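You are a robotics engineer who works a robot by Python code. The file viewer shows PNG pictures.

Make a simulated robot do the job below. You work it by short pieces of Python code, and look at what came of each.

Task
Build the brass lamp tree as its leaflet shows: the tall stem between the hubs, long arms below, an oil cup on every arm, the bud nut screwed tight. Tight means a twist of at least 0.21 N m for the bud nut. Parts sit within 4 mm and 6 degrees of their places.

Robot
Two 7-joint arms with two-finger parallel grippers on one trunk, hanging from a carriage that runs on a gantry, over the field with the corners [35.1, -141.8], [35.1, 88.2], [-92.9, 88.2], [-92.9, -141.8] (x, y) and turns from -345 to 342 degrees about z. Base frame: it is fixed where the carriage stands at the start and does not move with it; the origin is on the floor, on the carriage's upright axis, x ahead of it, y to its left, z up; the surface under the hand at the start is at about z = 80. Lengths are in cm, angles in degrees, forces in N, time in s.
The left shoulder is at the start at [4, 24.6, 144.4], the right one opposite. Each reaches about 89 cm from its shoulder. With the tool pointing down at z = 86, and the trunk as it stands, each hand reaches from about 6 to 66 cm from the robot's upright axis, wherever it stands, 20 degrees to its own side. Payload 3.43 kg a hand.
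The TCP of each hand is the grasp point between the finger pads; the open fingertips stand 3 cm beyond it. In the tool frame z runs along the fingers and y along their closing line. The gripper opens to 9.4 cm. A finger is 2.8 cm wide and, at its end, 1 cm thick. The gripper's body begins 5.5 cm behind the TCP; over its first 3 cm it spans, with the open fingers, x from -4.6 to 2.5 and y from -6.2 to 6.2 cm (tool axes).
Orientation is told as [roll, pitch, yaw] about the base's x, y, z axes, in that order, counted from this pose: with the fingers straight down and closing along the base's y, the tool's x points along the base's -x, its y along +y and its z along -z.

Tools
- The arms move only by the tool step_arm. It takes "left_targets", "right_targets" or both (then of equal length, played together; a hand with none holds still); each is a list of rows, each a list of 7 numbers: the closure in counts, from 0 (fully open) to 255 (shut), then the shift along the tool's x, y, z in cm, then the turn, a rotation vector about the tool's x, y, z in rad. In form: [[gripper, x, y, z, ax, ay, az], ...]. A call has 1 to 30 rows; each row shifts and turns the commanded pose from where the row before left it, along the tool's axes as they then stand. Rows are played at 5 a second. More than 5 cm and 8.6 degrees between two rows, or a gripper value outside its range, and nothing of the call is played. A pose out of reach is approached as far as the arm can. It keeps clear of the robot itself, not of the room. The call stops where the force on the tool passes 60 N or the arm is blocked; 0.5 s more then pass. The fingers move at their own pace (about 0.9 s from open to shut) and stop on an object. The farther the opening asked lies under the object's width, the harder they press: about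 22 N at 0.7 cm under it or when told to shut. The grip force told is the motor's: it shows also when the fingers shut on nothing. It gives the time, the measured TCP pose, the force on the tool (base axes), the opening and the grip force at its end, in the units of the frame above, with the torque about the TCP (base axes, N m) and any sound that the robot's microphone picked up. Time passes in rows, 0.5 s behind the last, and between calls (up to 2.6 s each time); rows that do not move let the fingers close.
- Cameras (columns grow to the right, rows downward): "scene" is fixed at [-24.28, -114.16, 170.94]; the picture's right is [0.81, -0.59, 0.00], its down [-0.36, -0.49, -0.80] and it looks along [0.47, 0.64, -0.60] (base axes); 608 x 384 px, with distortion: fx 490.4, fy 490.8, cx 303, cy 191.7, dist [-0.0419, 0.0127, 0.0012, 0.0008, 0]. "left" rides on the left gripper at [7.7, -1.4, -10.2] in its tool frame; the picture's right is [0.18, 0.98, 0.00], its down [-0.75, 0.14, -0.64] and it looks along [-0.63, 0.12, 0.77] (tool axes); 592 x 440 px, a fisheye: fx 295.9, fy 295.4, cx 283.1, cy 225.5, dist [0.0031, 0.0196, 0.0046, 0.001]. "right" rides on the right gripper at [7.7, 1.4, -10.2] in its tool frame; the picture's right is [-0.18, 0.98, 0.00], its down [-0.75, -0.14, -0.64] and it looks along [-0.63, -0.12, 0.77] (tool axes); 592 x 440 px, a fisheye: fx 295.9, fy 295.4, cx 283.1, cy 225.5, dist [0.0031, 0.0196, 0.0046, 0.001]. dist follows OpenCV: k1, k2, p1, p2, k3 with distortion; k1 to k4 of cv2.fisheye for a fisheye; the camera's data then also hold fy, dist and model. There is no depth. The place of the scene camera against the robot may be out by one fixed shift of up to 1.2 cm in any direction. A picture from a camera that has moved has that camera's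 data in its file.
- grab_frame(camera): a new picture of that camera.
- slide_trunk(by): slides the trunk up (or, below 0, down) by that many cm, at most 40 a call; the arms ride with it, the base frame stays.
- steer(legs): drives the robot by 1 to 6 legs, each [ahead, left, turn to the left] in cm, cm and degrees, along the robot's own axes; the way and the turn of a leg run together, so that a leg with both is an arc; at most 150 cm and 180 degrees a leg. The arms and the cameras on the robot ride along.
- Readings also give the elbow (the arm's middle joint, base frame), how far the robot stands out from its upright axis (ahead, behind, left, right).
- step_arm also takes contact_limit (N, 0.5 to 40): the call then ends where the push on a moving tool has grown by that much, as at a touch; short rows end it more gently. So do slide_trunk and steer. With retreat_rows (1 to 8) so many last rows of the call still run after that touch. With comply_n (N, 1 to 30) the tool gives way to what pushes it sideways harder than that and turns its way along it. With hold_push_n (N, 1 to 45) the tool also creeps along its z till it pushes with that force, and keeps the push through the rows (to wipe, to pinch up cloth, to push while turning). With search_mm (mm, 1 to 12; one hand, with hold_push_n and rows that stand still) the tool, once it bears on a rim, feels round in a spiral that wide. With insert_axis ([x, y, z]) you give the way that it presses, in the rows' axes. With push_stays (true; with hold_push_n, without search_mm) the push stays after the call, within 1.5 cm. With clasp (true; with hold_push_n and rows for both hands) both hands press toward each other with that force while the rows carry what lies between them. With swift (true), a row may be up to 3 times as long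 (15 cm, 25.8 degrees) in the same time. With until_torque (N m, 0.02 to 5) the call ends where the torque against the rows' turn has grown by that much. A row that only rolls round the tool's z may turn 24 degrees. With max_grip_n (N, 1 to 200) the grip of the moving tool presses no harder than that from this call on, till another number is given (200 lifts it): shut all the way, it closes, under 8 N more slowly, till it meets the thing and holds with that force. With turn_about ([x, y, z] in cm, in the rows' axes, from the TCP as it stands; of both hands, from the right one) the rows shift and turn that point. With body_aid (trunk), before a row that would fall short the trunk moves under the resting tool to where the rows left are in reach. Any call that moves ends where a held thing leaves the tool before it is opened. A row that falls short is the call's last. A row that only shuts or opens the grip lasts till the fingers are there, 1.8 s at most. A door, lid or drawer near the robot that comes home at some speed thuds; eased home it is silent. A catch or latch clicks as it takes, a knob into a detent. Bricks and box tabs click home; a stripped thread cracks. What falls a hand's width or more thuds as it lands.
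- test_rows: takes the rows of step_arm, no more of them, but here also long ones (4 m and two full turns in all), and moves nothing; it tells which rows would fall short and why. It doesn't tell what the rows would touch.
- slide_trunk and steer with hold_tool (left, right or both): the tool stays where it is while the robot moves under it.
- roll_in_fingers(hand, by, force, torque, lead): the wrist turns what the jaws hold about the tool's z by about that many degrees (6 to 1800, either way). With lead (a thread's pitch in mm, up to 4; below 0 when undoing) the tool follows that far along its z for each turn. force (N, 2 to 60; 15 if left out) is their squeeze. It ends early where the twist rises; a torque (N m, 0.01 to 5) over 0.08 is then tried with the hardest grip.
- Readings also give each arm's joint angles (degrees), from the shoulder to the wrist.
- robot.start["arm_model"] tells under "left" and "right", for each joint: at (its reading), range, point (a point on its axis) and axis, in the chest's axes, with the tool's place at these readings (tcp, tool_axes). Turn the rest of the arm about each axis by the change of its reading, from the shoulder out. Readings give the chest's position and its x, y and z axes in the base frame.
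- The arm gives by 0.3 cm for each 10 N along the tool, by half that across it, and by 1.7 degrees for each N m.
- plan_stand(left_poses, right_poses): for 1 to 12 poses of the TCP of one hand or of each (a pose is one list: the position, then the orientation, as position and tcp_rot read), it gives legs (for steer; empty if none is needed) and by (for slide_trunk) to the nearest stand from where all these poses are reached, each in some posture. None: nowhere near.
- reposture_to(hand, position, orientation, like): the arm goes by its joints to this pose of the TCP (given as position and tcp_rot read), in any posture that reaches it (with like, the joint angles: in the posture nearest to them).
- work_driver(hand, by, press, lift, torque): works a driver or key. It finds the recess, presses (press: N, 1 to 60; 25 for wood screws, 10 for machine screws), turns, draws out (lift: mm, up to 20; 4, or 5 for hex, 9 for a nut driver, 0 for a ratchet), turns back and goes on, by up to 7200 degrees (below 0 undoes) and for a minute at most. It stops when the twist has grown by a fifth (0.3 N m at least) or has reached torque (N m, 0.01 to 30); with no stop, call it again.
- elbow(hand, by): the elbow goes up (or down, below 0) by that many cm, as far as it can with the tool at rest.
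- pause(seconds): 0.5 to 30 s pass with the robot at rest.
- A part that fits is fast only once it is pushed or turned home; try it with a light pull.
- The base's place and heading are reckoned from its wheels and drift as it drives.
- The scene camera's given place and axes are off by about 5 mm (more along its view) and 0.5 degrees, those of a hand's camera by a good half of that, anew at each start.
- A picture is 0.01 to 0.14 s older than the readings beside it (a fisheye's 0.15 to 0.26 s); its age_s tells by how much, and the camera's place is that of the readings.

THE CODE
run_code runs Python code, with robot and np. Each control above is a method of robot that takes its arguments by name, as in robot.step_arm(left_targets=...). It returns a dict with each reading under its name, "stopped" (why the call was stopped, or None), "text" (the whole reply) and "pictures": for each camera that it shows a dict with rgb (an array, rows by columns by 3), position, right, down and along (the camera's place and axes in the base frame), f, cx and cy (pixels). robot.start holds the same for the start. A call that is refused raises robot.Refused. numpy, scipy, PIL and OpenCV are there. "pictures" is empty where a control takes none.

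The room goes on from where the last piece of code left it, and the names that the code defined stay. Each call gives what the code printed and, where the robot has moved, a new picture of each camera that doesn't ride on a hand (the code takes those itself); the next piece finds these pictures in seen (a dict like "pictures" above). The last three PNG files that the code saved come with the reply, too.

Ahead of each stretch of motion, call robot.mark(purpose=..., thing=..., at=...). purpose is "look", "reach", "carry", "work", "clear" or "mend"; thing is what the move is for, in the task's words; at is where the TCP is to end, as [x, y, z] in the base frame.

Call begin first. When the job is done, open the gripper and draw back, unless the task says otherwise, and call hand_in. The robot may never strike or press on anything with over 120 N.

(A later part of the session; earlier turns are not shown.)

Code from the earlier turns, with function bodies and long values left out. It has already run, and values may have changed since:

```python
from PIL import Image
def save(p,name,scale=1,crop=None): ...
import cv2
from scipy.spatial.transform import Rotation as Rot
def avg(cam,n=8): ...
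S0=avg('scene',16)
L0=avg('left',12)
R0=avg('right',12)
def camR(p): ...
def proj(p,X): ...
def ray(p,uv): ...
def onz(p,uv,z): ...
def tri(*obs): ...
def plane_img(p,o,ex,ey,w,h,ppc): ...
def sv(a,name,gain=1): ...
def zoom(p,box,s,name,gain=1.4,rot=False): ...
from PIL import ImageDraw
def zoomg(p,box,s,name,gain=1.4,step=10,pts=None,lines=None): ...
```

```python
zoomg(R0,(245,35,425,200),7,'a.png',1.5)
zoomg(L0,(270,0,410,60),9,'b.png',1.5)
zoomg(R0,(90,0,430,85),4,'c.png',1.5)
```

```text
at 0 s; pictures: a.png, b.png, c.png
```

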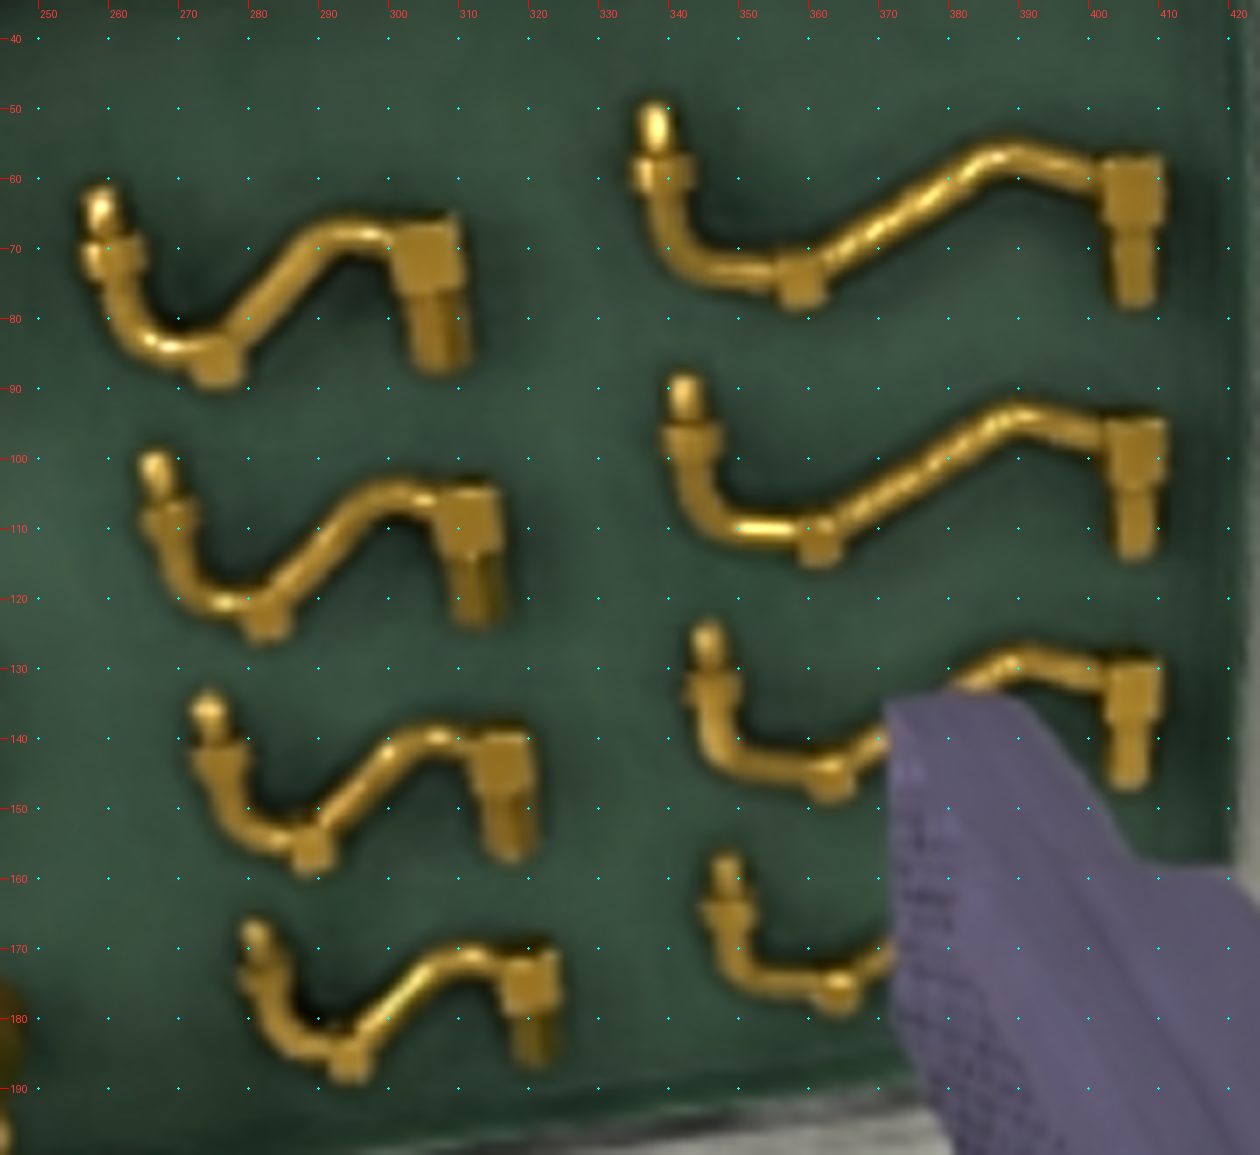

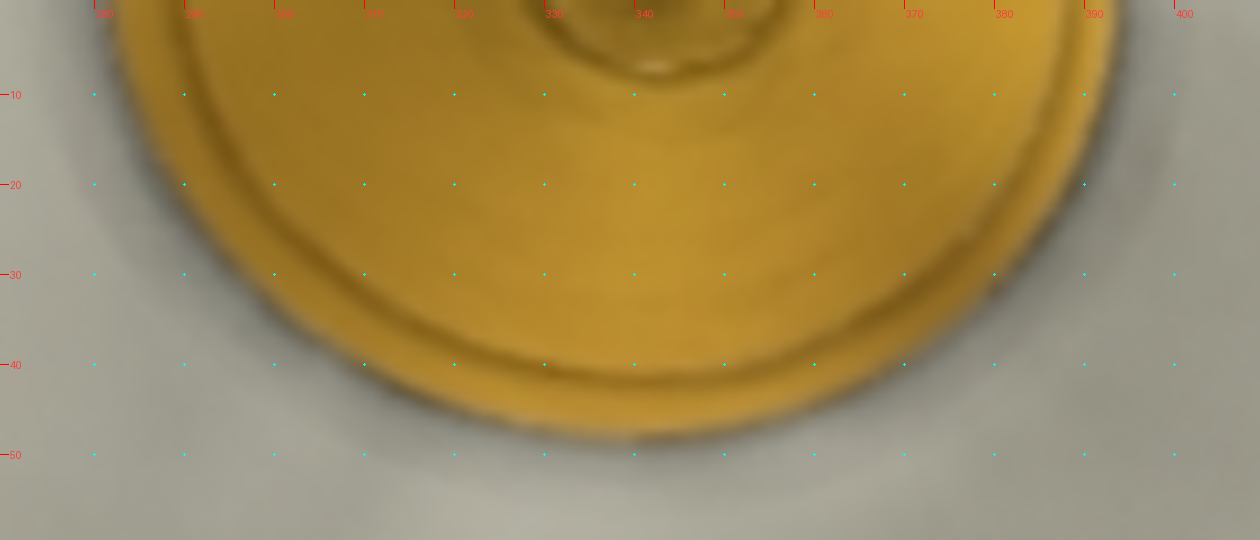

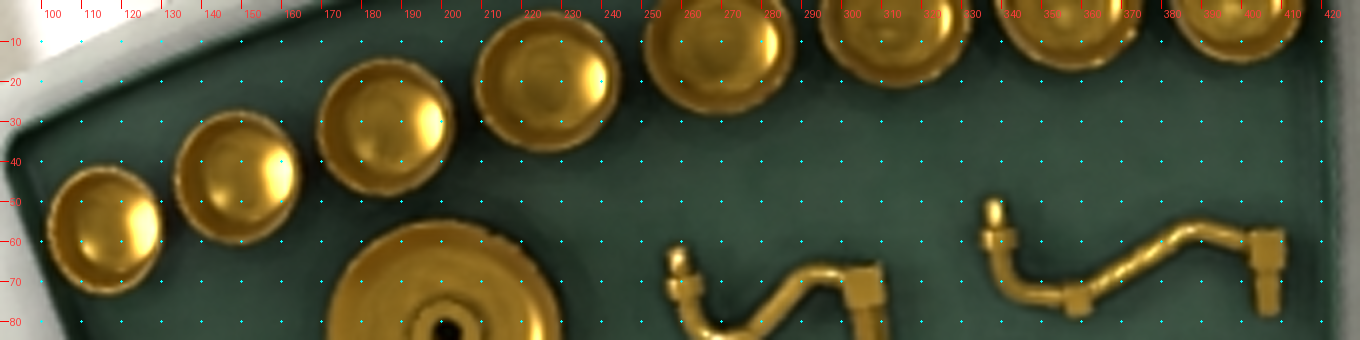

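```python
np.set_printoptions(precision=2,suppress=True,linewidth=160)
P={
'hubA c':[(S0,(368.7,254.2)),(R0,(216.1,140.6))],
'hubA -x':[(S0,(362.2,257.7)),(R0,(211.8,127.4))],
'hubA +x':[(S0,(375.1,250.7)),(R0,(220.1,153.6))],
'hubA +y':[(S0,(363.3,249.4)),(R0,(230.2,137.9))],
'hubA -y':[(S0,(374.6,259.1)),(R0,(202.1,143.7))],
'hubB c':[(S0,(401.5,275.8)),(R0,(158.4,162.5))],
'hubB 1':[(S0,(392.8,273.3)),(R0,(166.0,153.7))],
'hubB 2':[(S0,(399.6,282.1)),(R0,(148.1,154.0))],
'hubB 3':[(S0,(410.5,278.3)),(R0,(151.6,171.0))],
'hubB 4':[(S0,(403.7,269.8)),(R0,(168.6,170.8))],
'dish':[(S0,(342.3,272.3)),(R0,(201.3,82.8))],
'stem1':[(S0,(389.6,229.2)),(R0,(237.8,196.5))],
'nut tip':[(S0,(379.9,286)),(R0,(126,124))],
'cup0':[(S0,(346.1,308.2)),(R0,(115.8,57.2))],
'cup1':[(S0,(330.9,293.5)),(R0,(149,44))],
'L4 blk':[(S0,(327,190.3)),(L0,(156.5,54.5))],
'L3 blk':[(S0,(312.5,197)),(L0,(158.7,15.5)),(R0,(406.3,133.3))],
'L3 blk LR':[(L0,(158.7,15.5)),(R0,(406.3,133.3))],
'S3 blk LR':[(L0,(71.5,17)),(R0,(316.2,143.5))],
'S4 blk LR':[(L0,(73,54)),(R0,(320,175))],
'L3 knob LR':[(L0,(113.4,25)),(R0,(363,145.5))],
'L4 knob LR':[(L0,(113.2,63)),(R0,(363.8,176))],
'L1 blk':[(S0,(281.6,211.2)),(R0,(406.4,62))],
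'S1 blk':[(S0,(311.3,238)),(R0,(305.3,71.5))],
'rod foot':[(S0,(254,165)),(R0,(535,97))],
}
for k,o in P.items(): print(k,*tri(*o))
X,_=tri(*P['rod foot'])
for z in np.arange(100,112,1.): print(z,proj(S0,[X[0],X[1],z]))
a=plane_img(R0,(60,-15,81.3),(0,-1,0),(-1,0,0),50,40,28)
sv(a,'a.png',1.4)
```

```text
hubA c [ 42.19 -51.73  83.01] [array([-0.7,  0.4]), array([-0.2,  1.3])]
hubA -x [ 40.01 -51.71  83.06] [array([-0.6,  0.3]), array([-0.2,  1.2])]
hubA +x [ 44.37 -51.77  83.  ] [array([-0.7,  0.4]), array([-0.1,  1.3])]
hubA +y [ 42.25 -49.6   83.  ] [array([-0.7,  0.4]), array([-0.2,  1.4])]
hubA -y [ 42.17 -53.93  83.03] [array([-0.7,  0.4]), array([-0.2,  1.3])]
hubB c [ 43.5  -62.    83.01] [array([-0.8,  0.5]), array([-0.1,  1.4])]
hubB 1 [ 42.39 -60.13  83.  ] [array([-0.8,  0.5]), array([-0.1,  1.5])]
hubB 2 [ 41.69 -63.14  82.97] [array([-0.9,  0.5]), array([-0.1,  1.5])]
hubB 3 [ 44.68 -63.85  82.97] [array([-0.8,  0.6]), array([-0.1,  1.5])]
hubB 4 [ 45.35 -60.9   83.  ] [array([-0.8,  0.6]), array([-0.1,  1.5])]
dish [ 33.57 -51.66  81.79] [array([-0.7,  0.2]), array([-0.3,  1.3])]
stem1 [ 50.51 -50.3   86.01] [array([-0.7,  0.5]), array([-0. ,  1.5])]
nut tip [ 35.27 -62.85  85.67] [array([-0.5,  0.3]), array([-0.1,  1. ])]
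cup0 [ 26.03 -61.81  83.51] [array([-0.9,  0.3]), array([-0.3,  1.5])]
cup1 [ 26.03 -56.44  83.52] [array([-0.7,  0.2]), array([-0.3,  1.2])]
L4 blk [ 51.97 -23.11  81.81] [array([ 0.6, -0.2]), array([ 0.8, -1.2])]
L3 blk [ 46.35 -23.24  81.6 ] [array([0.6, 0.6]), array([ 0.5, -2.1]), array([1.2, 1.6])]
L3 blk LR [ 46.48 -23.36  81.14] [array([ 0.9, -1.3]), array([-0.5,  1.2])]
S3 blk LR [ 46.32 -37.62  81.18] [array([ 0.8, -1.2]), array([-0.4,  1.3])]
S4 blk LR [ 52.01 -37.72  81.09] [array([ 0.8, -1.3]), array([-0.4,  1.4])]
L3 knob LR [ 47.83 -30.43  80.97] [array([ 0.8, -1.3]), array([-0.5,  1.3])]
L4 knob LR [ 53.52 -30.51  80.88] [array([ 1. , -1.5]), array([-0.5,  1.5])]
L1 blk [ 34.9  -23.5   82.11] [array([0.1, 0. ]), array([ 0.1, -0.2])]
S1 blk [ 34.83 -37.51  82.18] [array([-0.1,  0. ]), array([-0.1,  0.2])]
rod foot [40.35  0.04 82.95] [array([0.2, 0.1]), array([ 0.4, -0.2])]
100.0 [250.85 117.93]
101.0 [250.64 114.96]
102.0 [250.43 111.97]
103.0 [250.22 108.95]
104.0 [250.   105.91]
105.0 [249.79 102.84]
106.0 [249.57  99.75]
107.0 [249.35  96.64]
108.0 [249.13  93.49]
109.0 [248.91  90.33]
110.0 [248.68  87.13]
111.0 [248.46  83.91]
at 0 s; pictures: a.png
```

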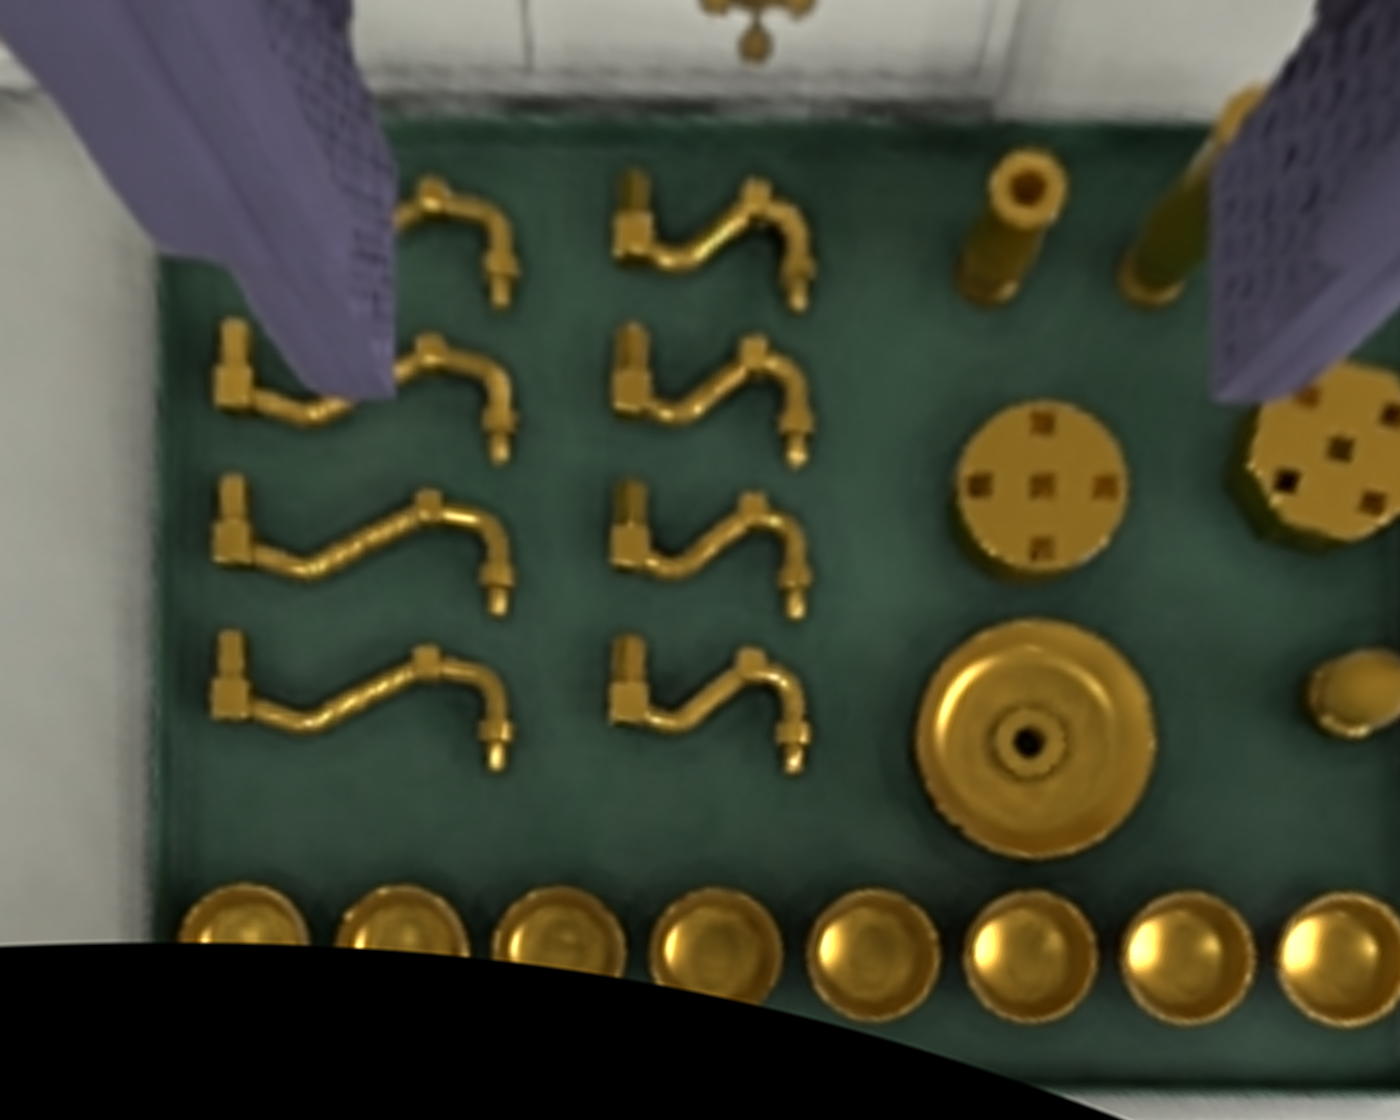

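```python
import time
AM=robot.start['arm_model']
def rv(v): return Rot.from_rotvec(v).as_matrix()
def Rz(a): return rv([0,0,np.radians(a)])
def Ry(a): return rv([0,np.radians(a),0])
def Rx(a): return rv([np.radians(a),0,0])
R00=np.diag([-1.,1,-1])
def rpy2R(e): return Rot.from_euler('xyz',e,degrees=True).as_matrix()@R00
def R2rpy(R): return Rot.from_matrix(R@R00.T).as_euler('xyz',degrees=True)
def rod_(a,t):
    K=np.array([[0,-a[2],a[1]],[a[2],0,-a[0]],[-a[1],a[0],0]]); return np.eye(3)+np.sin(t)*K+(1-np.cos(t))*K@K
KM={}
for h in AM:
    m=AM[h]; ax=np.array(m['axis']); ax/=np.linalg.norm(ax,axis=1)[:,None]
    u,s,vt=np.linalg.svd(np.array(m['tool_axes']).T)
    KM[h]=dict(at=np.array(m['at']),rg=np.array(m['range']),pt=np.array(m['point']),ax=ax,tcp=np.array(m['tcp']),R=u@vt)
def fk(h,q):
    m=KM[h]; R=np.eye(3); t=np.zeros(3); P=[];A=[]
    for i in range(7):
        P.append(R@m['pt'][i]+t); A.append(R@m['ax'][i])
        Ri=rod_(m['ax'][i],np.radians(q[i]-m['at'][i])); ti=m['pt'][i]-Ri@m['pt'][i]
        t=R@ti+t; R=R@Ri
    return R@m['tcp']+t,R@m['R'],np.array(P),np.array(A)
def logR(R):
    w=np.array([R[2,1]-R[1,2],R[0,2]-R[2,0],R[1,0]-R[0,1]])/2; s=np.linalg.norm(w); c=(np.trace(R)-1)/2
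    if s<1e-6: return w if c>0 else Rot.from_matrix(R).as_rotvec()
    return w/s*np.arctan2(s,c)
def ik(h,p,R,q0,mar=3,it=60,null=0.15):
    rg=KM[h]['rg']; lo=rg[:,0]+mar; hi=rg[:,1]-mar; q=np.clip(np.array(q0,float),lo,hi); mid=rg.mean(1); hw=(rg[:,1]-rg[:,0])/2
    for k in range(it):
        x,Rc,P,A=fk(h,q); e=np.r_[p-x,logR(R@Rc.T)*20]
        if np.linalg.norm(e)<0.02 and k>6: break
        J=np.vstack([np.cross(A,x-P).T,A.T*20])
        w=np.ones(7)
        for _ in range(2):
            Jw=J*w; Ji=Jw.T@np.linalg.inv(Jw@Jw.T+0.5*np.eye(6))
            dq=Ji@(e*min(1,12/np.linalg.norm(e+1e-9)))
            if k<it-15: dq+=(np.eye(7)-Ji@Jw)@(-null*((q-mid)/hw)**5*w)
            b=((q<=lo)&(dq<0))|((q>=hi)&(dq>0))
            if not b.any(): break
            w[b]=0
        q=np.clip(q+np.degrees(dq*w),lo,hi)
    x,Rc,P,A=fk(h,q); return q,np.linalg.norm(np.r_[p-x,logR(R@Rc.T)*20])
for h in KM: print(h,fk(h,np.zeros(7))[:3])
zoomg(S0,(255,0,375,180),7,'a.png',1.8,pts=[proj(S0,R0['position']),proj(S0,[34.85,-40.45,111.9])]+[proj(S0,np.array([34.85,-40.45,111.9])+R00@np.array([x,y,z])) for x in(-4.6,2.5) for y in(-6.2,6.2) for z in(-5.5,-8.5)]+[proj(S0,np.array([34.85,-40.45,111.9])+R00@np.array([x,y,3])) for x in(-1.4,1.4) for y in(-5.7,5.7)])
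zoomg(S0,(0,0,400,200),3,'b.png',1.5,step=20)
```

```text
left (array([  4.  ,  24.62, -89.  ]), array([[-1.,  0., -0.],
       [ 0.,  1.,  0.],
       [ 0.,  0., -1.]]), array([[  4.  ,  17.32,   0.  ],
       [  4.  ,  24.62,   0.  ],
       [  4.  ,  24.62, -10.16],
       [  7.13,  24.61, -33.88],
       [  3.99,  24.62, -62.18],
       [  4.  ,  24.62, -70.  ],
       [  4.  ,  24.63, -75.5 ]]))
right (array([  3.99, -24.62, -89.  ]), array([[-1., -0., -0.],
       [-0.,  1.,  0.],
       [ 0.,  0., -1.]]), array([[  4.  , -17.32,   0.  ],
       [  4.  , -24.62,   0.  ],
       [  4.  , -24.62, -10.16],
       [  7.12, -24.62, -33.88],
       [  3.99, -24.63, -62.19],
       [  3.99, -24.63, -70.  ],
       [  3.99, -24.63, -75.5 ]]))
at 0 s; pictures: a.png, b.png
```

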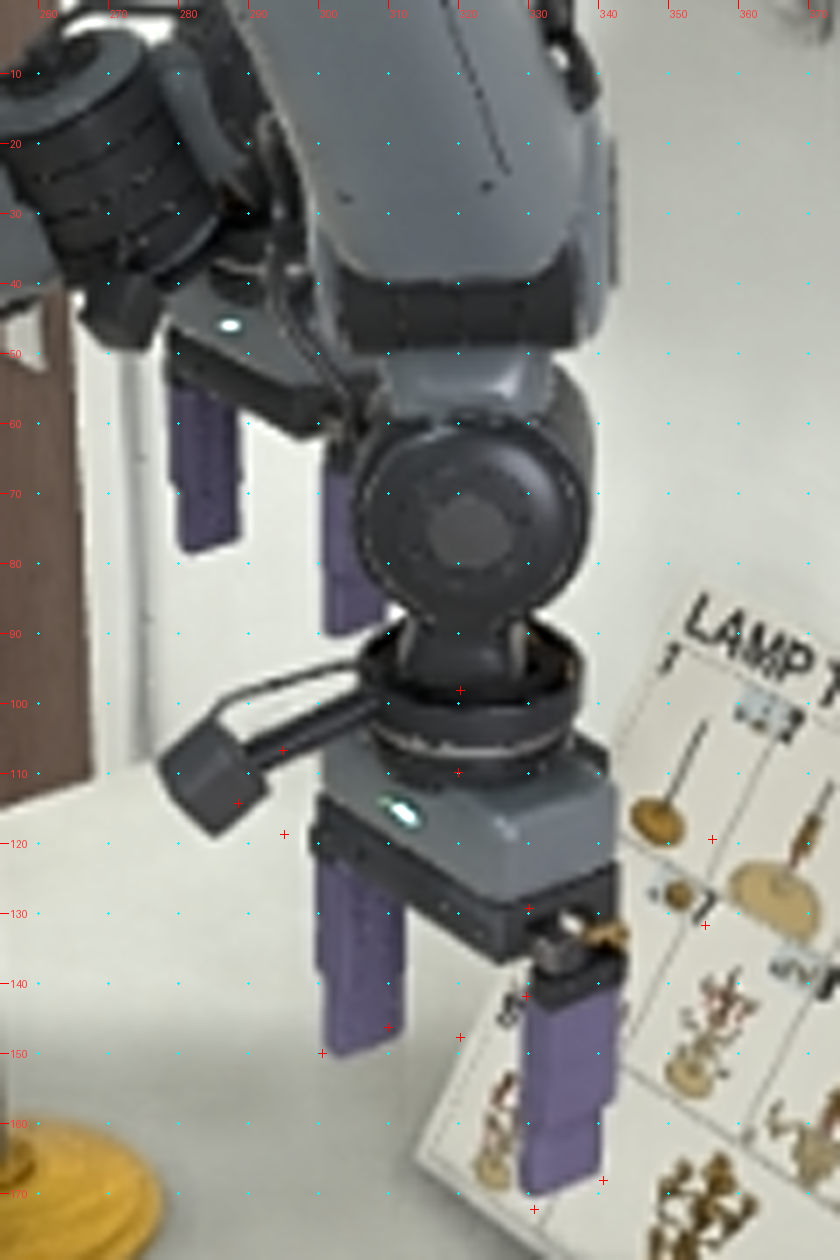

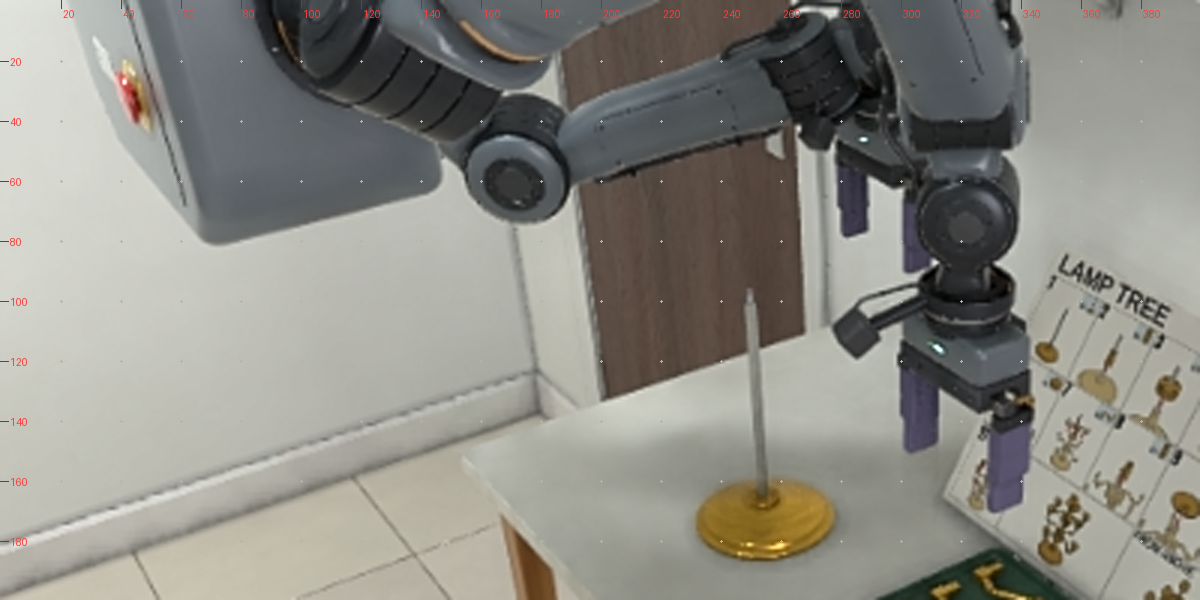

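```python
def Rtool(z,x):
    z=np.array(z,float); z/=np.linalg.norm(z); x=np.array(x,float); x=x-z*(x@z); x/=np.linalg.norm(x); return np.c_[x,np.cross(z,x),z]
def dirv(az): return np.array([np.cos(np.radians(az)),np.sin(np.radians(az)),0])
UP=np.array([0,0,1.])
def Rtilt(az,tilt,cam='top'):
    # tool points toward azimuth az, tilt from straight down; camera on top (front) or below (behind)
    t=np.radians(tilt); z=dirv(az)*np.sin(t)-UP*np.cos(t); x=dirv(az)*np.cos(t)+UP*np.sin(t)
    return Rtool(z,x if cam=='top' else -x)
rng=np.random.default_rng(0)
def marg(h,q):
    rg=KM[h]['rg']; return np.minimum(q-rg[:,0],rg[:,1]-q).min()
def best(h,p,R,ch,n=10):
    rg=KM[h]['rg']; out=[]
    for i in range(n):
        q0=rg[:,0]+(rg[:,1]-rg[:,0])*(0.15+0.7*rng.random(7))
        q,e=ik(h,np.array(p)-ch,R,q0,mar=1)
        if e<0.1: out.append((marg(h,q),q))
    out.sort(key=lambda a:-a[0]); return out
ROD=np.array([40.2,0,0])
poses=[]
for az in (0,30,-15,75):
    for nm,pp in (('stem',[50.5,-50.3,85]),('stem3',[50.5,-62.3,85]),('hubB',[43.5,-62,83]),('rodtop',[40,0,113]),('rodlow',[40,0,87])):
        R=Rtilt(az,50); poses.append(('right',f'{nm} az{az}',np.array(pp)-1.5*R[:,2],R))
for az in (0,45,90,135,180,225,270,315):
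    R=Rtilt(az+180,30,'low'); poses.append(('left',f'ins o{az}',ROD+dirv(az)*2.5+UP*94,R))
t0=time.time()
for h,nm,p,R in poses:
    s=f'{h} {nm:14s}'
    for cz in (144,130):
        o=best(h,p,R,np.array([0,0,cz]),6)
        s+=' | '+(f'{o[0][0]:3.0f} {np.round(o[0][1]).astype(int)}' if o else 'none')
    print(s)
print(time.time()-t0)
```

```text
right stem az0       |  54 [   4   53  -40   70    2   -5 -118] |  47 [  7  78 -48  97   1 -16 -99]
right stem3 az0      |  44 [  12   52  -39   46   -6   15 -120] |  65 [   0   77  -35   79   -4    3 -101]
right hubB az0       |  52 [  -1   56  -38   54    4   15 -115] |  59 [  4  85 -60  85  16   2 -92]
right rodtop az0     |   8 [  76   14 -124  126   56 -107 -111] |   7 [ 136  -10 -112  133  -77  -17   52]
right rodlow az0     |  21 [  20   13  -95   82   63  -55 -142] |  15 [-10  -2 -55 109  68 -39 157]
right stem az30      |  35 [ 48  12 108  44  42 -72  15] |  57 [  26   78  -64   82   -7   19 -115]
right stem3 az30     | none |  45 [  28   72  -58   55  -20   38 -127]
right hubB az30      | none |  59 [  34   81  -88   66   12   37 -107]
right rodtop az30    |  11 [  83   29 -109  133  -45  -65  -41] |   2 [109  22 -98 142 -75 -40  -1]
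right rodlow az30    |  34 [  21   29  -88   94   26  -37 -138] |  25 [  49   36 -108  119   24  -59 -120]
right stem az-15     |  56 [ 32  59 -91  73  19 -25 -85] |  44 [  53   78 -102  100    8  -34  -81]
right stem3 az-15    |  53 [   8   52  -37   55    1   -3 -110] |  51 [ -15   58    2   84  -17  -18 -114]
right hubB az-15     |  59 [ 12  62 -70  61  21  -6 -88] |  53 [ 25  86 -82  91  16 -16 -82]
right rodtop az-15   | none | none
right rodlow az-15   |  26 [  40    5 -121   77   57  -85 -104] |   6 [  31   11  -74  103  -65 -109  -30]
right stem az75      | none |  14 [  66   56 -111   39  -34   69 -158]
right stem3 az75     | none | none
right hubB az75      | none | none
right rodtop az75    |  21 [  30   37  -42  123  -63  -21 -118] |   2 [-46 145  38 133  -2  -1 -74]
right rodlow az75    |  35 [  52   33 -112   87   -1   -1 -129] |  31 [  21   37  -49  109  -46  -19 -141]
left ins o0         |   9 [  75  -14 -134   42  -66   45  -30] |   9 [ 103   -7 -138   75  -47   53   -5]
left ins o45        |  19 [ 64  16 -97  68 -65  12   6] |   8 [ 73  23 -87  87 -76  13  18]
left ins o90        |  42 [  64   31 -105   95  -37   -8   53] |  31 [  83   36 -106  113  -44   -4   72]
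left ins o135       |  38 [ 29  33 -72 106 -35 -50  68] |  18 [-11  -5 -29 126  13 -90 -33]
left ins o180       |  35 [ 31  22 -79 103 -30 -80 109] |  14 [  17   17  -58  122  -12 -101   72]
left ins o225       |  12 [  25    6  -73   88   -6 -103  119] | none
left ins o270       | none | none
left ins o315       | none | none
2.5747251510620117
at 0 s; pictures: none, as the robot has not moved
```

```python
def rod_view(p,c,z0,z1,w=4,ppc=60):
    d=np.array(p['position'])-np.array([c[0],c[1],0]); az=np.degrees(np.arctan2(d[1],d[0])); ex=dirv(az+90)
    a=plane_img(p,np.array([c[0],c[1],z1])-ex*w/2,ex,-UP,w,z1-z0,ppc); return a,az
a,az=rod_view(R0,(40.35,0.04),82,92); print(az)
b,az2=rod_view(S0,(40.35,0.04),82,108,ppc=40); print(az2)
sv(a,'a.png',1.5); sv(b,'b.png',1.5)
import matplotlib; matplotlib.use('Agg'); import matplotlib.pyplot as plt
plt.figure(figsize=(9,5))
for z in (86,87,88,89):
    r0=int((92-z)*60); plt.plot(np.arange(240)/60-2,a[r0-30:r0+30].mean((0,2)),label=str(z))
plt.legend(); plt.grid(); plt.savefig('c.png'); plt.close()
```

```text
-108.50093241699129
-119.50712510712034
Traceback (most recent call last):
  File "code9", line 8, in <module>
    import matplotlib; matplotlib.use('Agg'); import matplotlib.pyplot as plt
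    ^^^^^^^^^^^^^^^^^
ModuleNotFoundError: No module named 'matplotlib'
at 0 s; pictures: a.png, b.png
```

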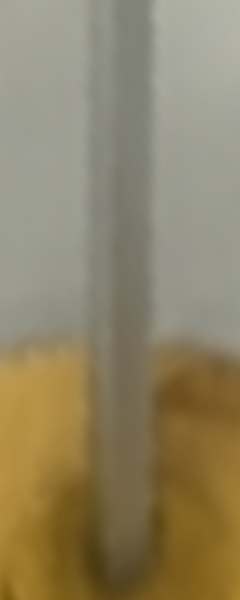

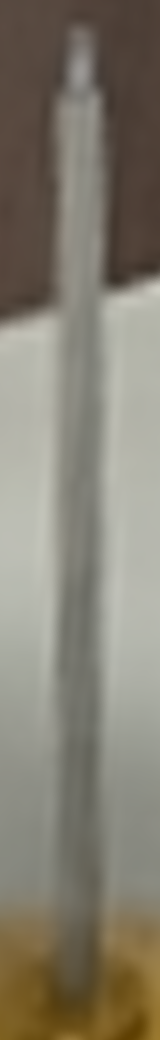

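```python
def fkb(h,Q):
    m=KM[h]; N=len(Q); R=np.tile(np.eye(3),(N,1,1)); t=np.zeros((N,3)); P=np.zeros((N,7,3)); A=np.zeros((N,7,3))
    for i in range(7):
        P[:,i]=R@m['pt'][i]+t; A[:,i]=R@m['ax'][i]
        a=m['ax'][i]; K=np.array([[0,-a[2],a[1]],[a[2],0,-a[0]],[-a[1],a[0],0]]); th=np.radians(Q[:,i]-m['at'][i])[:,None,None]
        Ri=np.eye(3)+np.sin(th)*K+(1-np.cos(th))*(K@K); ti=m['pt'][i]-Ri@m['pt'][i]
        t=np.einsum('nij,nj->ni',R,ti)+t; R=R@Ri
    return R@m['tcp']+t,R@m['R'],P,A
def ikb(h,p,R,Q,it=45,null=0.25):
    rg=KM[h]['rg']; lo=rg[:,0]; hi=rg[:,1]; Q=Q.copy()
    for k in range(it):
        x,Rc,P,A=fkb(h,Q); e=np.c_[p-x,Rot.from_matrix(R@Rc.transpose(0,2,1)).as_rotvec()*20]
        n=np.linalg.norm(e,axis=1)
        J=np.concatenate([np.cross(A,x[:,None]-P),A*20],2).transpose(0,2,1)
        Ji=J.transpose(0,2,1)@np.linalg.inv(J@J.transpose(0,2,1)+0.5*np.eye(6))
        dq=np.einsum('nij,nj->ni',Ji,e*np.minimum(1,14/(n+1e-9))[:,None])
        if k<it-5:
            g=null*(np.exp(-(Q-lo)/12)-np.exp(-(hi-Q)/12))*2
            dq+=np.einsum('nij,nj->ni',np.eye(7)-Ji@J,g)
        Q=np.clip(Q+np.degrees(dq),lo,hi)
    x,Rc,P,A=fkb(h,Q); e=np.c_[p-x,Rot.from_matrix(R@Rc.transpose(0,2,1)).as_rotvec()*20]
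    return Q,np.linalg.norm(e,axis=1)
def reachmap(h,ps,Rs,stands,n=4):
    ps=np.array(ps);Rs=np.array(Rs); PP=[];RR=[]
    for s in stands:
        H=Rz(s[3]); PP.append((ps-np.array(s[:3]))@H); RR.append(H.T@Rs)
    PP=np.repeat(np.concatenate(PP),n,0); RR=np.repeat(np.concatenate(RR),n,0)
    rg=KM[h]['rg']; sg=1
    Q0=np.array([35,35,-70,85,0,0,0])+(rng.random((len(PP),7))-.5)*np.array([60,50,90,40,60,120,240])
    Q,e=ikb(h,PP,RR,Q0)
    M=np.minimum(Q-rg[:,0],rg[:,1]-Q).min(1); M[e>0.15]=-1
    M=M.reshape(len(stands),len(ps),n); Q=Q.reshape(len(stands),len(ps),n,7); i=M.argmax(2)
    return M.max(2),np.take_along_axis(Q,i[...,None,None],2)[:,:,0]
stands=[(x,y,z,hd) for x in (-5,3,10) for y in (-30,-20,-10,0) for z in (134,144,154) for hd in (-15,0,15,30)]
ps=[];Rs=[]
for az in (13,103,193,283):
    ps.append(ROD+dirv(az)*2.5+UP*94); Rs.append(Rtilt(az+180,30,'low'))
t0=time.time(); ML,QL=reachmap('left',ps,Rs,stands,5); print(time.time()-t0)
for i in np.argsort(-ML.min(1))[:12]: print(stands[i],ML[i].round())
ps=[];Rs=[]
for az in (13,103,193,283):
    ps.append(ROD+dirv(az)*2.5+UP*94); Rs.append(Rtilt(az+180,40,'top'))
ML2,QL2=reachmap('left',ps,Rs,stands,5)
print()
for i in np.argsort(-ML2.min(1))[:6]: print(stands[i],ML2[i].round())
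```

```text
0.49898695945739746
(-5, -30, 154, -15) [23. 64. 43. 19.]
(-5, -30, 154, 0) [19. 48. 51. 23.]
(10, -30, 154, -15) [29. 46. 34. 18.]
(3, -30, 154, 0) [21. 55. 41. 18.]
(3, -30, 154, -15) [26. 53. 37. 17.]
(10, -30, 154, 15) [18. 50. 41. 17.]
(10, -30, 154, 0) [23. 52. 36. 17.]
(-5, -10, 154, -15) [23. 56. 50. 16.]
(-5, -20, 154, -15) [24. 58. 44. 15.]
(3, -20, 154, 0) [22. 52. 44. 14.]
(10, -20, 154, 15) [19. 50. 43. 13.]
(3, -10, 154, 0) [23. 53. 47. 13.]

(3, -30, 154, 0) [12. 26. 44. 12.]
(3, -30, 154, -15) [21. 30. 34. 11.]
(-5, -10, 154, -15) [11. 40. 41. 13.]
(10, -30, 154, -15) [23. 27. 26. 10.]
(10, -30, 154, 0) [18. 22. 34. 10.]
(-5, -30, 154, -15) [ 8. 34. 46. 14.]
at 0 s; pictures: none, as the robot has not moved
```

```python
stands=[(x,y,z,hd) for x in (-6,0,6,12) for y in (-40,-30,-20,-10,0) for z in (144,150,156,162) for hd in (-30,-15,0,15)]
ps=[];Rs=[]
for az in (13,103,193,283):
    ps.append(ROD+dirv(az)*0.5+dirv(az)*2.2+UP*94); Rs.append(Rtilt(az+180,30,'low'))
for az in (58,148,238,328):
    ps.append(ROD+dirv(az)*2.7+UP*105); Rs.append(Rtilt(az+180,0,'low'))
ML,QL=reachmap('left',ps,Rs,stands,6)
pr=[];Rr=[];nm=[]
for n_,pp,az in (('stem',[50.5,-50.3,85],0),('stem3',[50.5,-62.3,85],0),('hubA',[42.2,-51.7,83],0),('rodtop',[40,0,112],13),('rodlow',[40,0,87],13)):
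    R=Rtilt(az,48); pr.append(np.array(pp)-1.5*R[:,2]); Rr.append(R); nm.append(n_)
for pp in ([52,-29,83.5],[35,-29,83.5],[52,-43,83.5],[26,-62,85],[26,-23,85],[40,0,112],[42,11,99]):
    pr.append(pp); Rr.append(Rtilt(90,0,'low')); nm.append(str(pp))
MR,QR=reachmap('right',pr,Rr,stands,6)
sc=np.minimum(ML.min(1),MR.min(1))
for i in np.argsort(-sc)[:14]: print(stands[i],ML[i].round().astype(int),MR[i].round().astype(int))
print()
for i,s in enumerate(stands):
    if s[0]==0 and s[3]==0 : print(s,ML[i].round().astype(int),MR[i].round().astype(int))
```

```text
(12, -10, 156, 15) [15 54 41 15 23 21 22 22] [42 45 41  9 23 48 58 52 58 52 21 12]
(6, -10, 156, 15) [ 8 50 42 12 23 22 23 22] [53 34 46 17 26 46 53 47 64 55 23 11]
(6, -10, 150, 15) [11 46 43  8 23 22 23 23] [45 50 41 11 27 41 48 45 58 42 24 11]
(12, 0, 150, -15) [30 32 21  8 22  9 22 22] [60 34 51 17 34 36 40 36 51 44 13  9]
(12, 0, 150, 15) [ 7 44 31  7 18 16 11 12] [43 43 27  8 19 46 44 54 54 36 15 21]
(6, 0, 150, 0) [21 46 31  6 23 17 22 22] [61 32 60 15 33 39 46 40 59 44 24 12]
(12, -10, 150, 15) [20 43 36  4 23 20  7 22] [39 45 37  9 15 44 44 48 55 39 22 12]
(12, -10, 150, 0) [25 36 23  7 22 17 22 22] [53 61 49 12 24 37 48 42 56 43 10  3]
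(12, -10, 144, 0) [25 25 23  8 15  8 15 19] [50 58 42  5 14 31 37 36 44 30 11  3]
(12, 0, 150, 0) [25 39 25  2 22  8 21 22] [57 46 53 11 24 41 49 44 64 39 23 17]
(12, -10, 156, 0) [25 46 28 11 23 20 22 23] [54 42 50 18 18 42 52 47 67 56 11  2]
(12, 0, 144, -30) [31 15  9 14  5  2  8 10] [53 39 57 13 30 24 30 28 38 28  3  2]
(0, -10, 144, 15) [ 1 44 37  4 23 23 24 23] [54 54 43 13 27 35 39 33 50 34 25 11]
(6, 0, 144, 15) [ 2 38 27  1 17 17 10 11] [47 43 33  1 15 36 38 46 55 27 16 22]

(0, -40, 144, 0) [13 47 31 10 18 16  4 18] [50 58 40 -1 -1 -1 13 18 34 10 -1 -1]
(0, -40, 150, 0) [11 51 40 18 24 22  1 23] [43 57 44 -1 -1 -1 10 -1 43  7 -1 -1]
(0, -40, 156, 0) [22 51 52 30 29 30 16 29] [33 47 37 -1 -1 -1 -1 -1 49 -1 -1 -1]
(0, -40, 162, 0) [-1 40 63 38 35 36 24 35] [-1 -1  8 -1 -1 -1 -1 -1 53 -1 -1 -1]
(0, -30, 144, 0) [17 47 26 10 19 18 20 20] [56 59 46  2 -1 12 25 29 38 22 -1 -1]
(0, -30, 150, 0) [18 52 37 12 23 22 17 23] [53 61 50  2 -1 -1 27 21 47 24 -1 -1]
(0, -30, 156, 0) [22 54 48 23 27 24 17 27] [45 47 49  0 -1 -1 20 -1 52 20 -1 -1]
(0, -30, 162, 0) [-1 55 61 33 32 30 22 32] [-1 -1 19 -1 -1 -1 -1 -1 56  8 -1 -1]
(0, -20, 144, 0) [20 42 29  9 21 20 22 22] [58 65 53 19 12 27 30 34 44 31 -1 -1]
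(0, -20, 150, 0) [20 50 39  9 23 22 24 24] [56 60 52 20  5 17 36 30 50 37 -1 -1]
(0, -20, 156, 0) [ 9 53 50 20 26 25 26 26] [49 40 54 18 -1 -1 36 -1 54 36 -1 -1]
(0, -20, 162, 0) [-1 49 55 21 30 30 25 29] [-1 -1 20 16 -1 -1 23 -1 53 29 -1 -1]
(0, -10, 144, 0) [21 41 33  6 23 21 24 23] [63 62 59 20 29 31 33 34 48 34 13 -1]
(0, -10, 150, 0) [20 50 43  8 24 22 24 24] [63 48 55 27 24 29 39 26 54 37 13 -1]
(0, -10, 156, 0) [ 1 53 48 18 25 24 26 25] [42 -1 48 33 16 -1 45 -1 57 46 12 -1]
(0, -10, 162, 0) [-1 54 44  9 28 26 29 27] [-1 -1 -1 31 -1 -1 36 -1 36 43 12 -1]
(0, 0, 144, 0) [18 44 26 -1 24 20 24 23] [68 45 59 14 40 32 36 41 51 34 25 10]
(0, 0, 150, 0) [ 8 49 36  8 23 20 23 22] [51 -1 55 21 40 34 43 18 53 43 24  9]
(0, 0, 156, 0) [-1 50 32 -1 23 21 23 22] [15 -1 26 29 33 -1 46 -1 37 49 23 10]
(0, 0, 162, 0) [-1 43 29 -1 25 22 23 23] [-1 -1 -1 34 21 -1 37 -1 -1 54 23  6]
at 0 s; pictures: none, as the robot has not moved
```

```python
stands=[(0,0,z,0) for z in (141,144.4,147,150,153)]
ps=[];Rs=[]
for az in (13,103,193,283,273,293):
    ps.append(ROD+dirv(az)*4+UP*93); Rs.append(Rtilt(az+180,20,'low'))
ML,QL=reachmap('left',ps,Rs,stands,30)
for i,s in enumerate(stands): print(s,ML[i].round(),QL[i,3].round(),QL[i,0].round())
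from scipy.spatial.transform import Slerp
CMD={h:[np.array(robot.start[h+'_position'],float),rpy2R(robot.start[h+'_tcp_rot']),0.] for h in('left','right')}
CMD['left'][1]=R00.copy(); CMD['right'][1]=R00.copy()
LAST=robot.start; LOG=[]
def ang(A,B): return np.degrees(np.linalg.norm(Rot.from_matrix(A.T@B).as_rotvec()))
def gw(w): return float(np.clip(255*(1-w/9.4),0,255))
def poses_for(h,keys,blend=2.5,start=None):
    # keys: (p,R,grip[,v[,w]]) ; None keeps the value
    p,R,g=start or CMD[h]; ts=[0];Ps=[np.array(p)];Rs=[R];Gs=[g]
    for k in keys:
        p2=p if k[0] is None else np.array(k[0],float); R2=R if k[1] is None else k[1]; g2=g if k[2] is None else k[2]
        v=k[3] if len(k)>3 else 4.2; w=k[4] if len(k)>4 else 8.0
        L=max(np.linalg.norm(p2-p)/v,ang(R,R2)/w,0.05) if v>0 else -v
        ts.append(ts[-1]+L);Ps.append(p2);Rs.append(R2);Gs.append(g2); p,R,g=p2,R2,g2
    ts=np.array(ts); T=ts[-1]; n=max(1,int(np.ceil(T+blend-1e-6))); sl=Slerp(ts,Rot.from_matrix(np.array(Rs))); Ps=np.array(Ps); out=[]
    for i in range(1,n+1):
        t=np.clip(i/n*(T+blend)-np.linspace(0,blend,15),0,T)
        out.append((np.array([np.interp(t,ts,Ps[:,j]).mean() for j in range(3)]),sl(t).mean().as_matrix(),float(np.interp(t,ts,Gs).mean())))
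    return out
def rows_for(start,poses):
    p,R,g=start; rows=[]
    for p2,R2,g2 in poses:
        rows.append([float(np.clip(round(g2),0,255))]+list(map(float,R.T@(p2-p)))+list(map(float,Rot.from_matrix(R.T@R2).as_rotvec()))); p,R=p2,R2
    return rows
def meas(h,r=None):
    r=r or LAST; return np.array(r[h+'_position']),rpy2R(r[h+'_tcp_rot'])
def fkw(h,r=None):
    r=r or LAST; x,R,P,A=fk(h,np.array(r[h+'_joint angles'])); C=np.array(r['chest axes']).T; return C@x+np.array(r['chest position']),C@R
def report(r,hs):
    print('t',r['time'],'stopped:',r['stopped'],'chest',r['chest position'],[ (k,r[k]) for k in r if 'sound' in k or 'heard' in k])
    for h in hs:
        p,R=meas(h,r); pf,Rf=fkw(h,r)
        print(h,'cmd',CMD[h][0],'meas-cmd',p-CMD[h][0],np.degrees(logR(R@CMD[h][1].T)),'fk-cmd',pf-CMD[h][0],np.degrees(logR(Rf@CMD[h][1].T)))
        print('   F',r[h+'_ft_force'],'T',r[h+'_ft_torque'],'w',r[h+'_grip_width'],'fg',r[h+'_finger_force'],'q',np.round(r[h+'_joint angles']).astype(int))
def play(left=None,right=None,quiet=False,**kw):
    global LAST
    seq={h:list(s) for h,s in(('left',left),('right',right)) if s}; n=max(map(len,seq.values()))
    for h in seq: seq[h]+= [seq[h][-1]]*(n-len(seq[h]))
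    nc=int(np.ceil(n/30)); cuts=np.linspace(0,n,nc+1).round().astype(int)
    for a,b in zip(cuts[:-1],cuts[1:]):
        r=robot.step_arm(**{h+'_targets':rows_for(CMD[h],seq[h][a:b]) for h in seq},**kw); LAST=r
        for h in seq:
            p,R,g=seq[h][b-1]; CMD[h]=[p.copy(),R.copy(),g]
        LOG.append((r,{h:[np.copy(x) for x in CMD[h]] for h in CMD}))
        if r['stopped'] or 'short' in r['text']:
            print('!!',r['text']); break
    if not quiet: report(r,seq)
    return r
def test(left=None,right=None):
    seq={h:list(s) for h,s in(('left',left),('right',right)) if s}; n=max(map(len,seq.values()))
    for h in seq: seq[h]+= [seq[h][-1]]*(n-len(seq[h]))
    idx=np.unique(np.linspace(0,n-1,min(n,30)).round().astype(int))
    r=robot.test_rows(**{h+'_targets':rows_for(CMD[h],[seq[h][i] for i in idx]) for h in seq}); print('test n=%d:'%n,r['text']); return r
def snap(h,n=4):
    p=avg(h,n); p['cmd']=(CMD[h][0].copy(),CMD[h][1].copy()); p['meas']=meas(h); p['fk']=fkw(h); p['hand']=h; p['w']=LAST[h+'_grip_width']; return p
for p,h in((L0,'left'),(R0,'right')):
    p['cmd']=(CMD[h][0].copy(),CMD[h][1].copy()); p['meas']=meas(h); p['fk']=fkw(h); p['hand']=h; p['w']=9.4
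k1=[([36,-47,104],Rtilt(270,12),None),([38,-52,99],Rtilt(335,36),None),([40,-52,97],Rtilt(360,48),gw(6))]
s=poses_for('right',k1); r=test(right=s); print({k:v for k,v in r.items() if k!='text'})
```

```text
(0, 0, 141, 0) [23. 36. 22.  3.  4.  2.] [  24.   -8.  -55.   72.   19. -112.  136.] [  80.    0. -121.   64.  -61.   24.  -10.]
(0, 0, 144.4, 0) [21. 39. 27.  8.  9.  8.] [  24.  -10.  -56.   66.   22. -107.  134.] [  75.   -2. -121.   56.  -62.   22.  -15.]
(0, 0, 147, 0) [19. 42. 32. 12. 13. 10.] [  23.  -11.  -55.   60.   22. -102.  133.] [  70.   -4. -119.   48.  -63.   21.  -20.]
(0, 0, 150, 0) [15. 43. 36. 10. 12.  8.] [ 23. -13. -52.  53.  17. -96. 136.] [  66.   -8. -124.   39.  -61.   25.  -23.]
(0, 0, 153, 0) [12. 46. 36.  8. 10.  5.] [ 24. -15. -50.  45.  13. -90. 140.] [  33.  -11.  -13.   32.  -50.  -80. -101.]
test n=26: right hand would fall short: row 23, 24, 25 (row 23: joint 1 at its end (1 is at the shoulder); short by 0.3 cm and 2.0 degrees; another posture of the arm reaches the last pose; with body_aid the robot looks for a place from which the rows are in reach)
{'stopped': None, 'right hand would fall short': 'row 23, 24, 25 (row 23: joint 1 at its end (1 is at the shoulder); short by 0.3 cm and 2.0 degrees; another posture of the arm reaches the last pose; with body_aid the robot looks for a place from which the rows are in reach)', 'pictures': {}}
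at 0 s; pictures: scene
```

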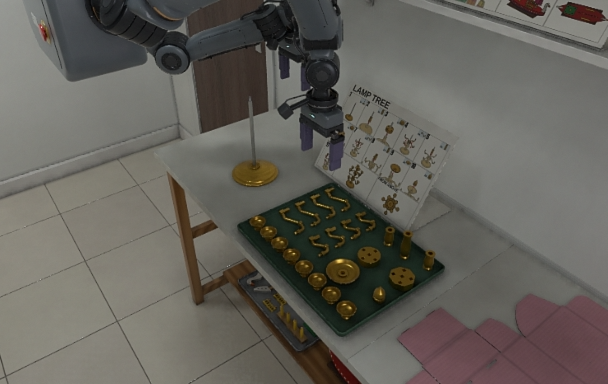

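```python
def family(h,p,R,cz,n=300,step=12):
    rg=KM[h]['rg']; Q0=rg[:,0]+(rg[:,1]-rg[:,0])*rng.random((n,7))
    Q,e=ikb(h,np.tile(np.array(p)-[0,0,cz],(n,1)),np.tile(R,(n,1,1)),Q0,it=40,null=0); Q=Q[e<0.1]
    keep=[]
    for q in Q[np.argsort(Q[:,2])]:
        if all(np.abs(q-k).max()>step for k in keep): keep.append(q)
    return keep
def showfam(h,p,R,cz,step=25):
    for q in family(h,p,R,cz,step=step): print('   ',q.round().astype(int),'m',round(marg(h,q)),'elbow',(fk(h,q)[2][3]+[0,0,cz]).round())
for nm,p,az in(('stem',[49.4,-50.3,86],0),('stem az20',[49.4,-50.3,86],20),('top13',[39,0,110],13),('top50',[39,-1,113],50),('top103',[40,-1,110],103),('low13',[39,0,88],13),('low103',[40,-1,90],103)):
    print(nm); showfam('right',p,Rtilt(az,48),147)
```

```text
stem
    [  58   47 -147   59   33  -18  -59] m 0 elbow [ 23. -48. 132.]
    [  47   53 -121   61   26  -11  -75] m 26 elbow [ 19. -50. 131.]
    [ 32  56 -93  62  18  -6 -90] m 54 elbow [ 15. -51. 129.]
    [  19   55  -68   62   11   -3 -104] m 60 elbow [ 12. -51. 127.]
    [   7   49  -41   63    0   -2 -120] m 52 elbow [  9. -49. 124.]
    [  -1   39  -16   62  -12   -4 -139] m 33 elbow [  7. -45. 120.]
    [  -1   24   13   61  -26  -11 -165] m 7 elbow [  6. -39. 116.]
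    [  4  12  36  59 -34 -21 172] m 0 elbow [  9. -33. 114.]
    [ 14   0  63  58 -37 -35 145] m 23 elbow [ 14. -28. 115.]
    [ 26  -6  86  59 -32 -47 120] m 17 elbow [ 19. -24. 117.]
    [ 38  -7 103  61 -20 -55  93] m 16 elbow [ 24. -23. 120.]
    [ 48  -5 118  63  -4 -58  65] m 18 elbow [ 28. -25. 123.]
    [ 56   1 129  62  13 -57  40] m 18 elbow [ 31. -28. 126.]
    [ 62  11 145  60  28 -51  11] m 2 elbow [ 32. -33. 130.]
stem az20
    [  51   45 -147   44   43    3  -65] m 0 elbow [ 22. -48. 129.]
    [  44   51 -121   48   31   12  -83] m 26 elbow [ 19. -49. 129.]
    [ 34  54 -96  51  18  17 -99] m 49 elbow [ 16. -50. 128.]
    [  23   54  -69   53    3   19 -116] m 51 elbow [ 14. -50. 127.]
    [  13   50  -44   52  -12   18 -134] m 38 elbow [ 12. -49. 125.]
    [   8   42  -18   49  -29   12 -155] m 17 elbow [ 11. -46. 122.]
    [ 10  28  21  41 -49  -7 172] m 0 elbow [ 12. -41. 118.]
    [ 14  19  46  38 -53 -26 152] m 20 elbow [ 14. -38. 117.]
    [ 22  10  75  41 -48 -49 126] m 33 elbow [ 17. -33. 117.]
    [ 31   3  94  48 -32 -64  98] m 26 elbow [ 21. -30. 118.]
    [ 40   1 104  52  -7 -69  68] m 24 elbow [ 25. -28. 121.]
    [ 46   4 111  51  19 -68  39] m 27 elbow [ 28. -30. 123.]
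    [ 52  12 123  46  39 -60  12] m 24 elbow [ 29. -34. 125.]
    [ 55  23 147  39  52 -40 -16] m 0 elbow [ 28. -40. 128.]
top13
    [ 107  -23 -141  120  -63  -51   44] m 0 elbow [ 34. -10. 154.]
    [  56   18 -120  118   84  -84 -155] m 0 elbow [ 31. -33. 127.]
    [  58   24 -117  121   56  -84 -130] m 23 elbow [ 30. -36. 129.]
    [  58   28 -112  123   29  -84 -109] m 21 elbow [ 30. -38. 129.]
    [  57   29 -105  123    4  -83  -89] m 21 elbow [ 29. -39. 129.]
    [ 54  28 -96 123 -28 -83 -65] m 21 elbow [ 29. -38. 128.]
    [ 52  25 -90 121 -55 -84 -43] m 23 elbow [ 29. -36. 127.]
    [ 51  19 -85 118 -84 -84 -19] m 0 elbow [ 30. -33. 126.]
    [ 17  15 -79 118  84 -65 162] m 0 elbow [ 14. -30. 115.]
    [-13  -4 -50 121  61 -50 142] m 19 elbow [ -2. -20. 114.]
top50
    [ 105   21 -147  129    9  -42  -73] m 0 elbow [ 36. -35. 153.]
    [  80   41 -117  129  -11  -42  -90] m 15 elbow [ 31. -45. 141.]
    [ 57  46 -92 129 -23 -44 -99] m 15 elbow [ 26. -47. 133.]
    [  34   43  -65  128  -34  -46 -109] m 16 elbow [ 20. -46. 125.]
    [  10   29  -36  127  -50  -51 -122] m 17 elbow [ 12. -39. 117.]
    [  -5    3  -13  126  -68  -60 -140] m 16 elbow [  4. -26. 113.]
    [ -11  -22    4  125  -82  -69 -157] m 1 elbow [  1. -12. 116.]
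top103
    [ 102   23 -147  106    8   18 -110] m 0 elbow [ 36. -36. 151.]
    [  87   35 -122  106  -18   17 -123] m 25 elbow [ 33. -42. 144.]
    [  70   40  -97  104  -39   13 -133] m 39 elbow [ 30. -44. 137.]
    [  52   38  -71  102  -57    6 -141] m 27 elbow [ 27. -43. 130.]
    [  35   29  -46   99  -76   -4 -149] m 8 elbow [ 24. -39. 123.]
low13
    [  62    3 -143   87    5  -67  -49] m 4 elbow [ 33. -25. 129.]
    [  54   11 -135   86   23  -65  -77] m 12 elbow [ 30. -29. 125.]
    [  42   17 -120   84   36  -59 -103] m 27 elbow [ 25. -32. 121.]
    [  21   19  -93   83   42  -47 -133] m 39 elbow [ 16. -33. 116.]
    [   1   13  -64   84   38  -34 -159] m 13 elbow [  6. -29. 113.]
    [-17  -5 -32  86  23 -22 172] m 0 elbow [ -3. -20. 114.]
low103
    [  71   13 -147   73   14   23 -117] m 0 elbow [ 35. -31. 134.]
    [  60   23 -118   73  -15   23 -141] m 29 elbow [ 31. -35. 130.]
    [  47   25  -92   70  -37   17 -159] m 13 elbow [ 27. -36. 125.]
    [ 26  16 -43  60 -68  -9 172] m 0 elbow [ 20. -32. 118.]
    [ 19   6 -17  55 -78 -29 160] m 6 elbow [ 18. -27. 116.]
    [ 18 -23  43  55 -79 -86 124] m 0 elbow [ 16. -13. 117.]
    [ 69 -22 144  59  70 -12 -67] m 1 elbow [ 33. -14. 133.]
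at 0 s; pictures: none, as the robot has not moved
```

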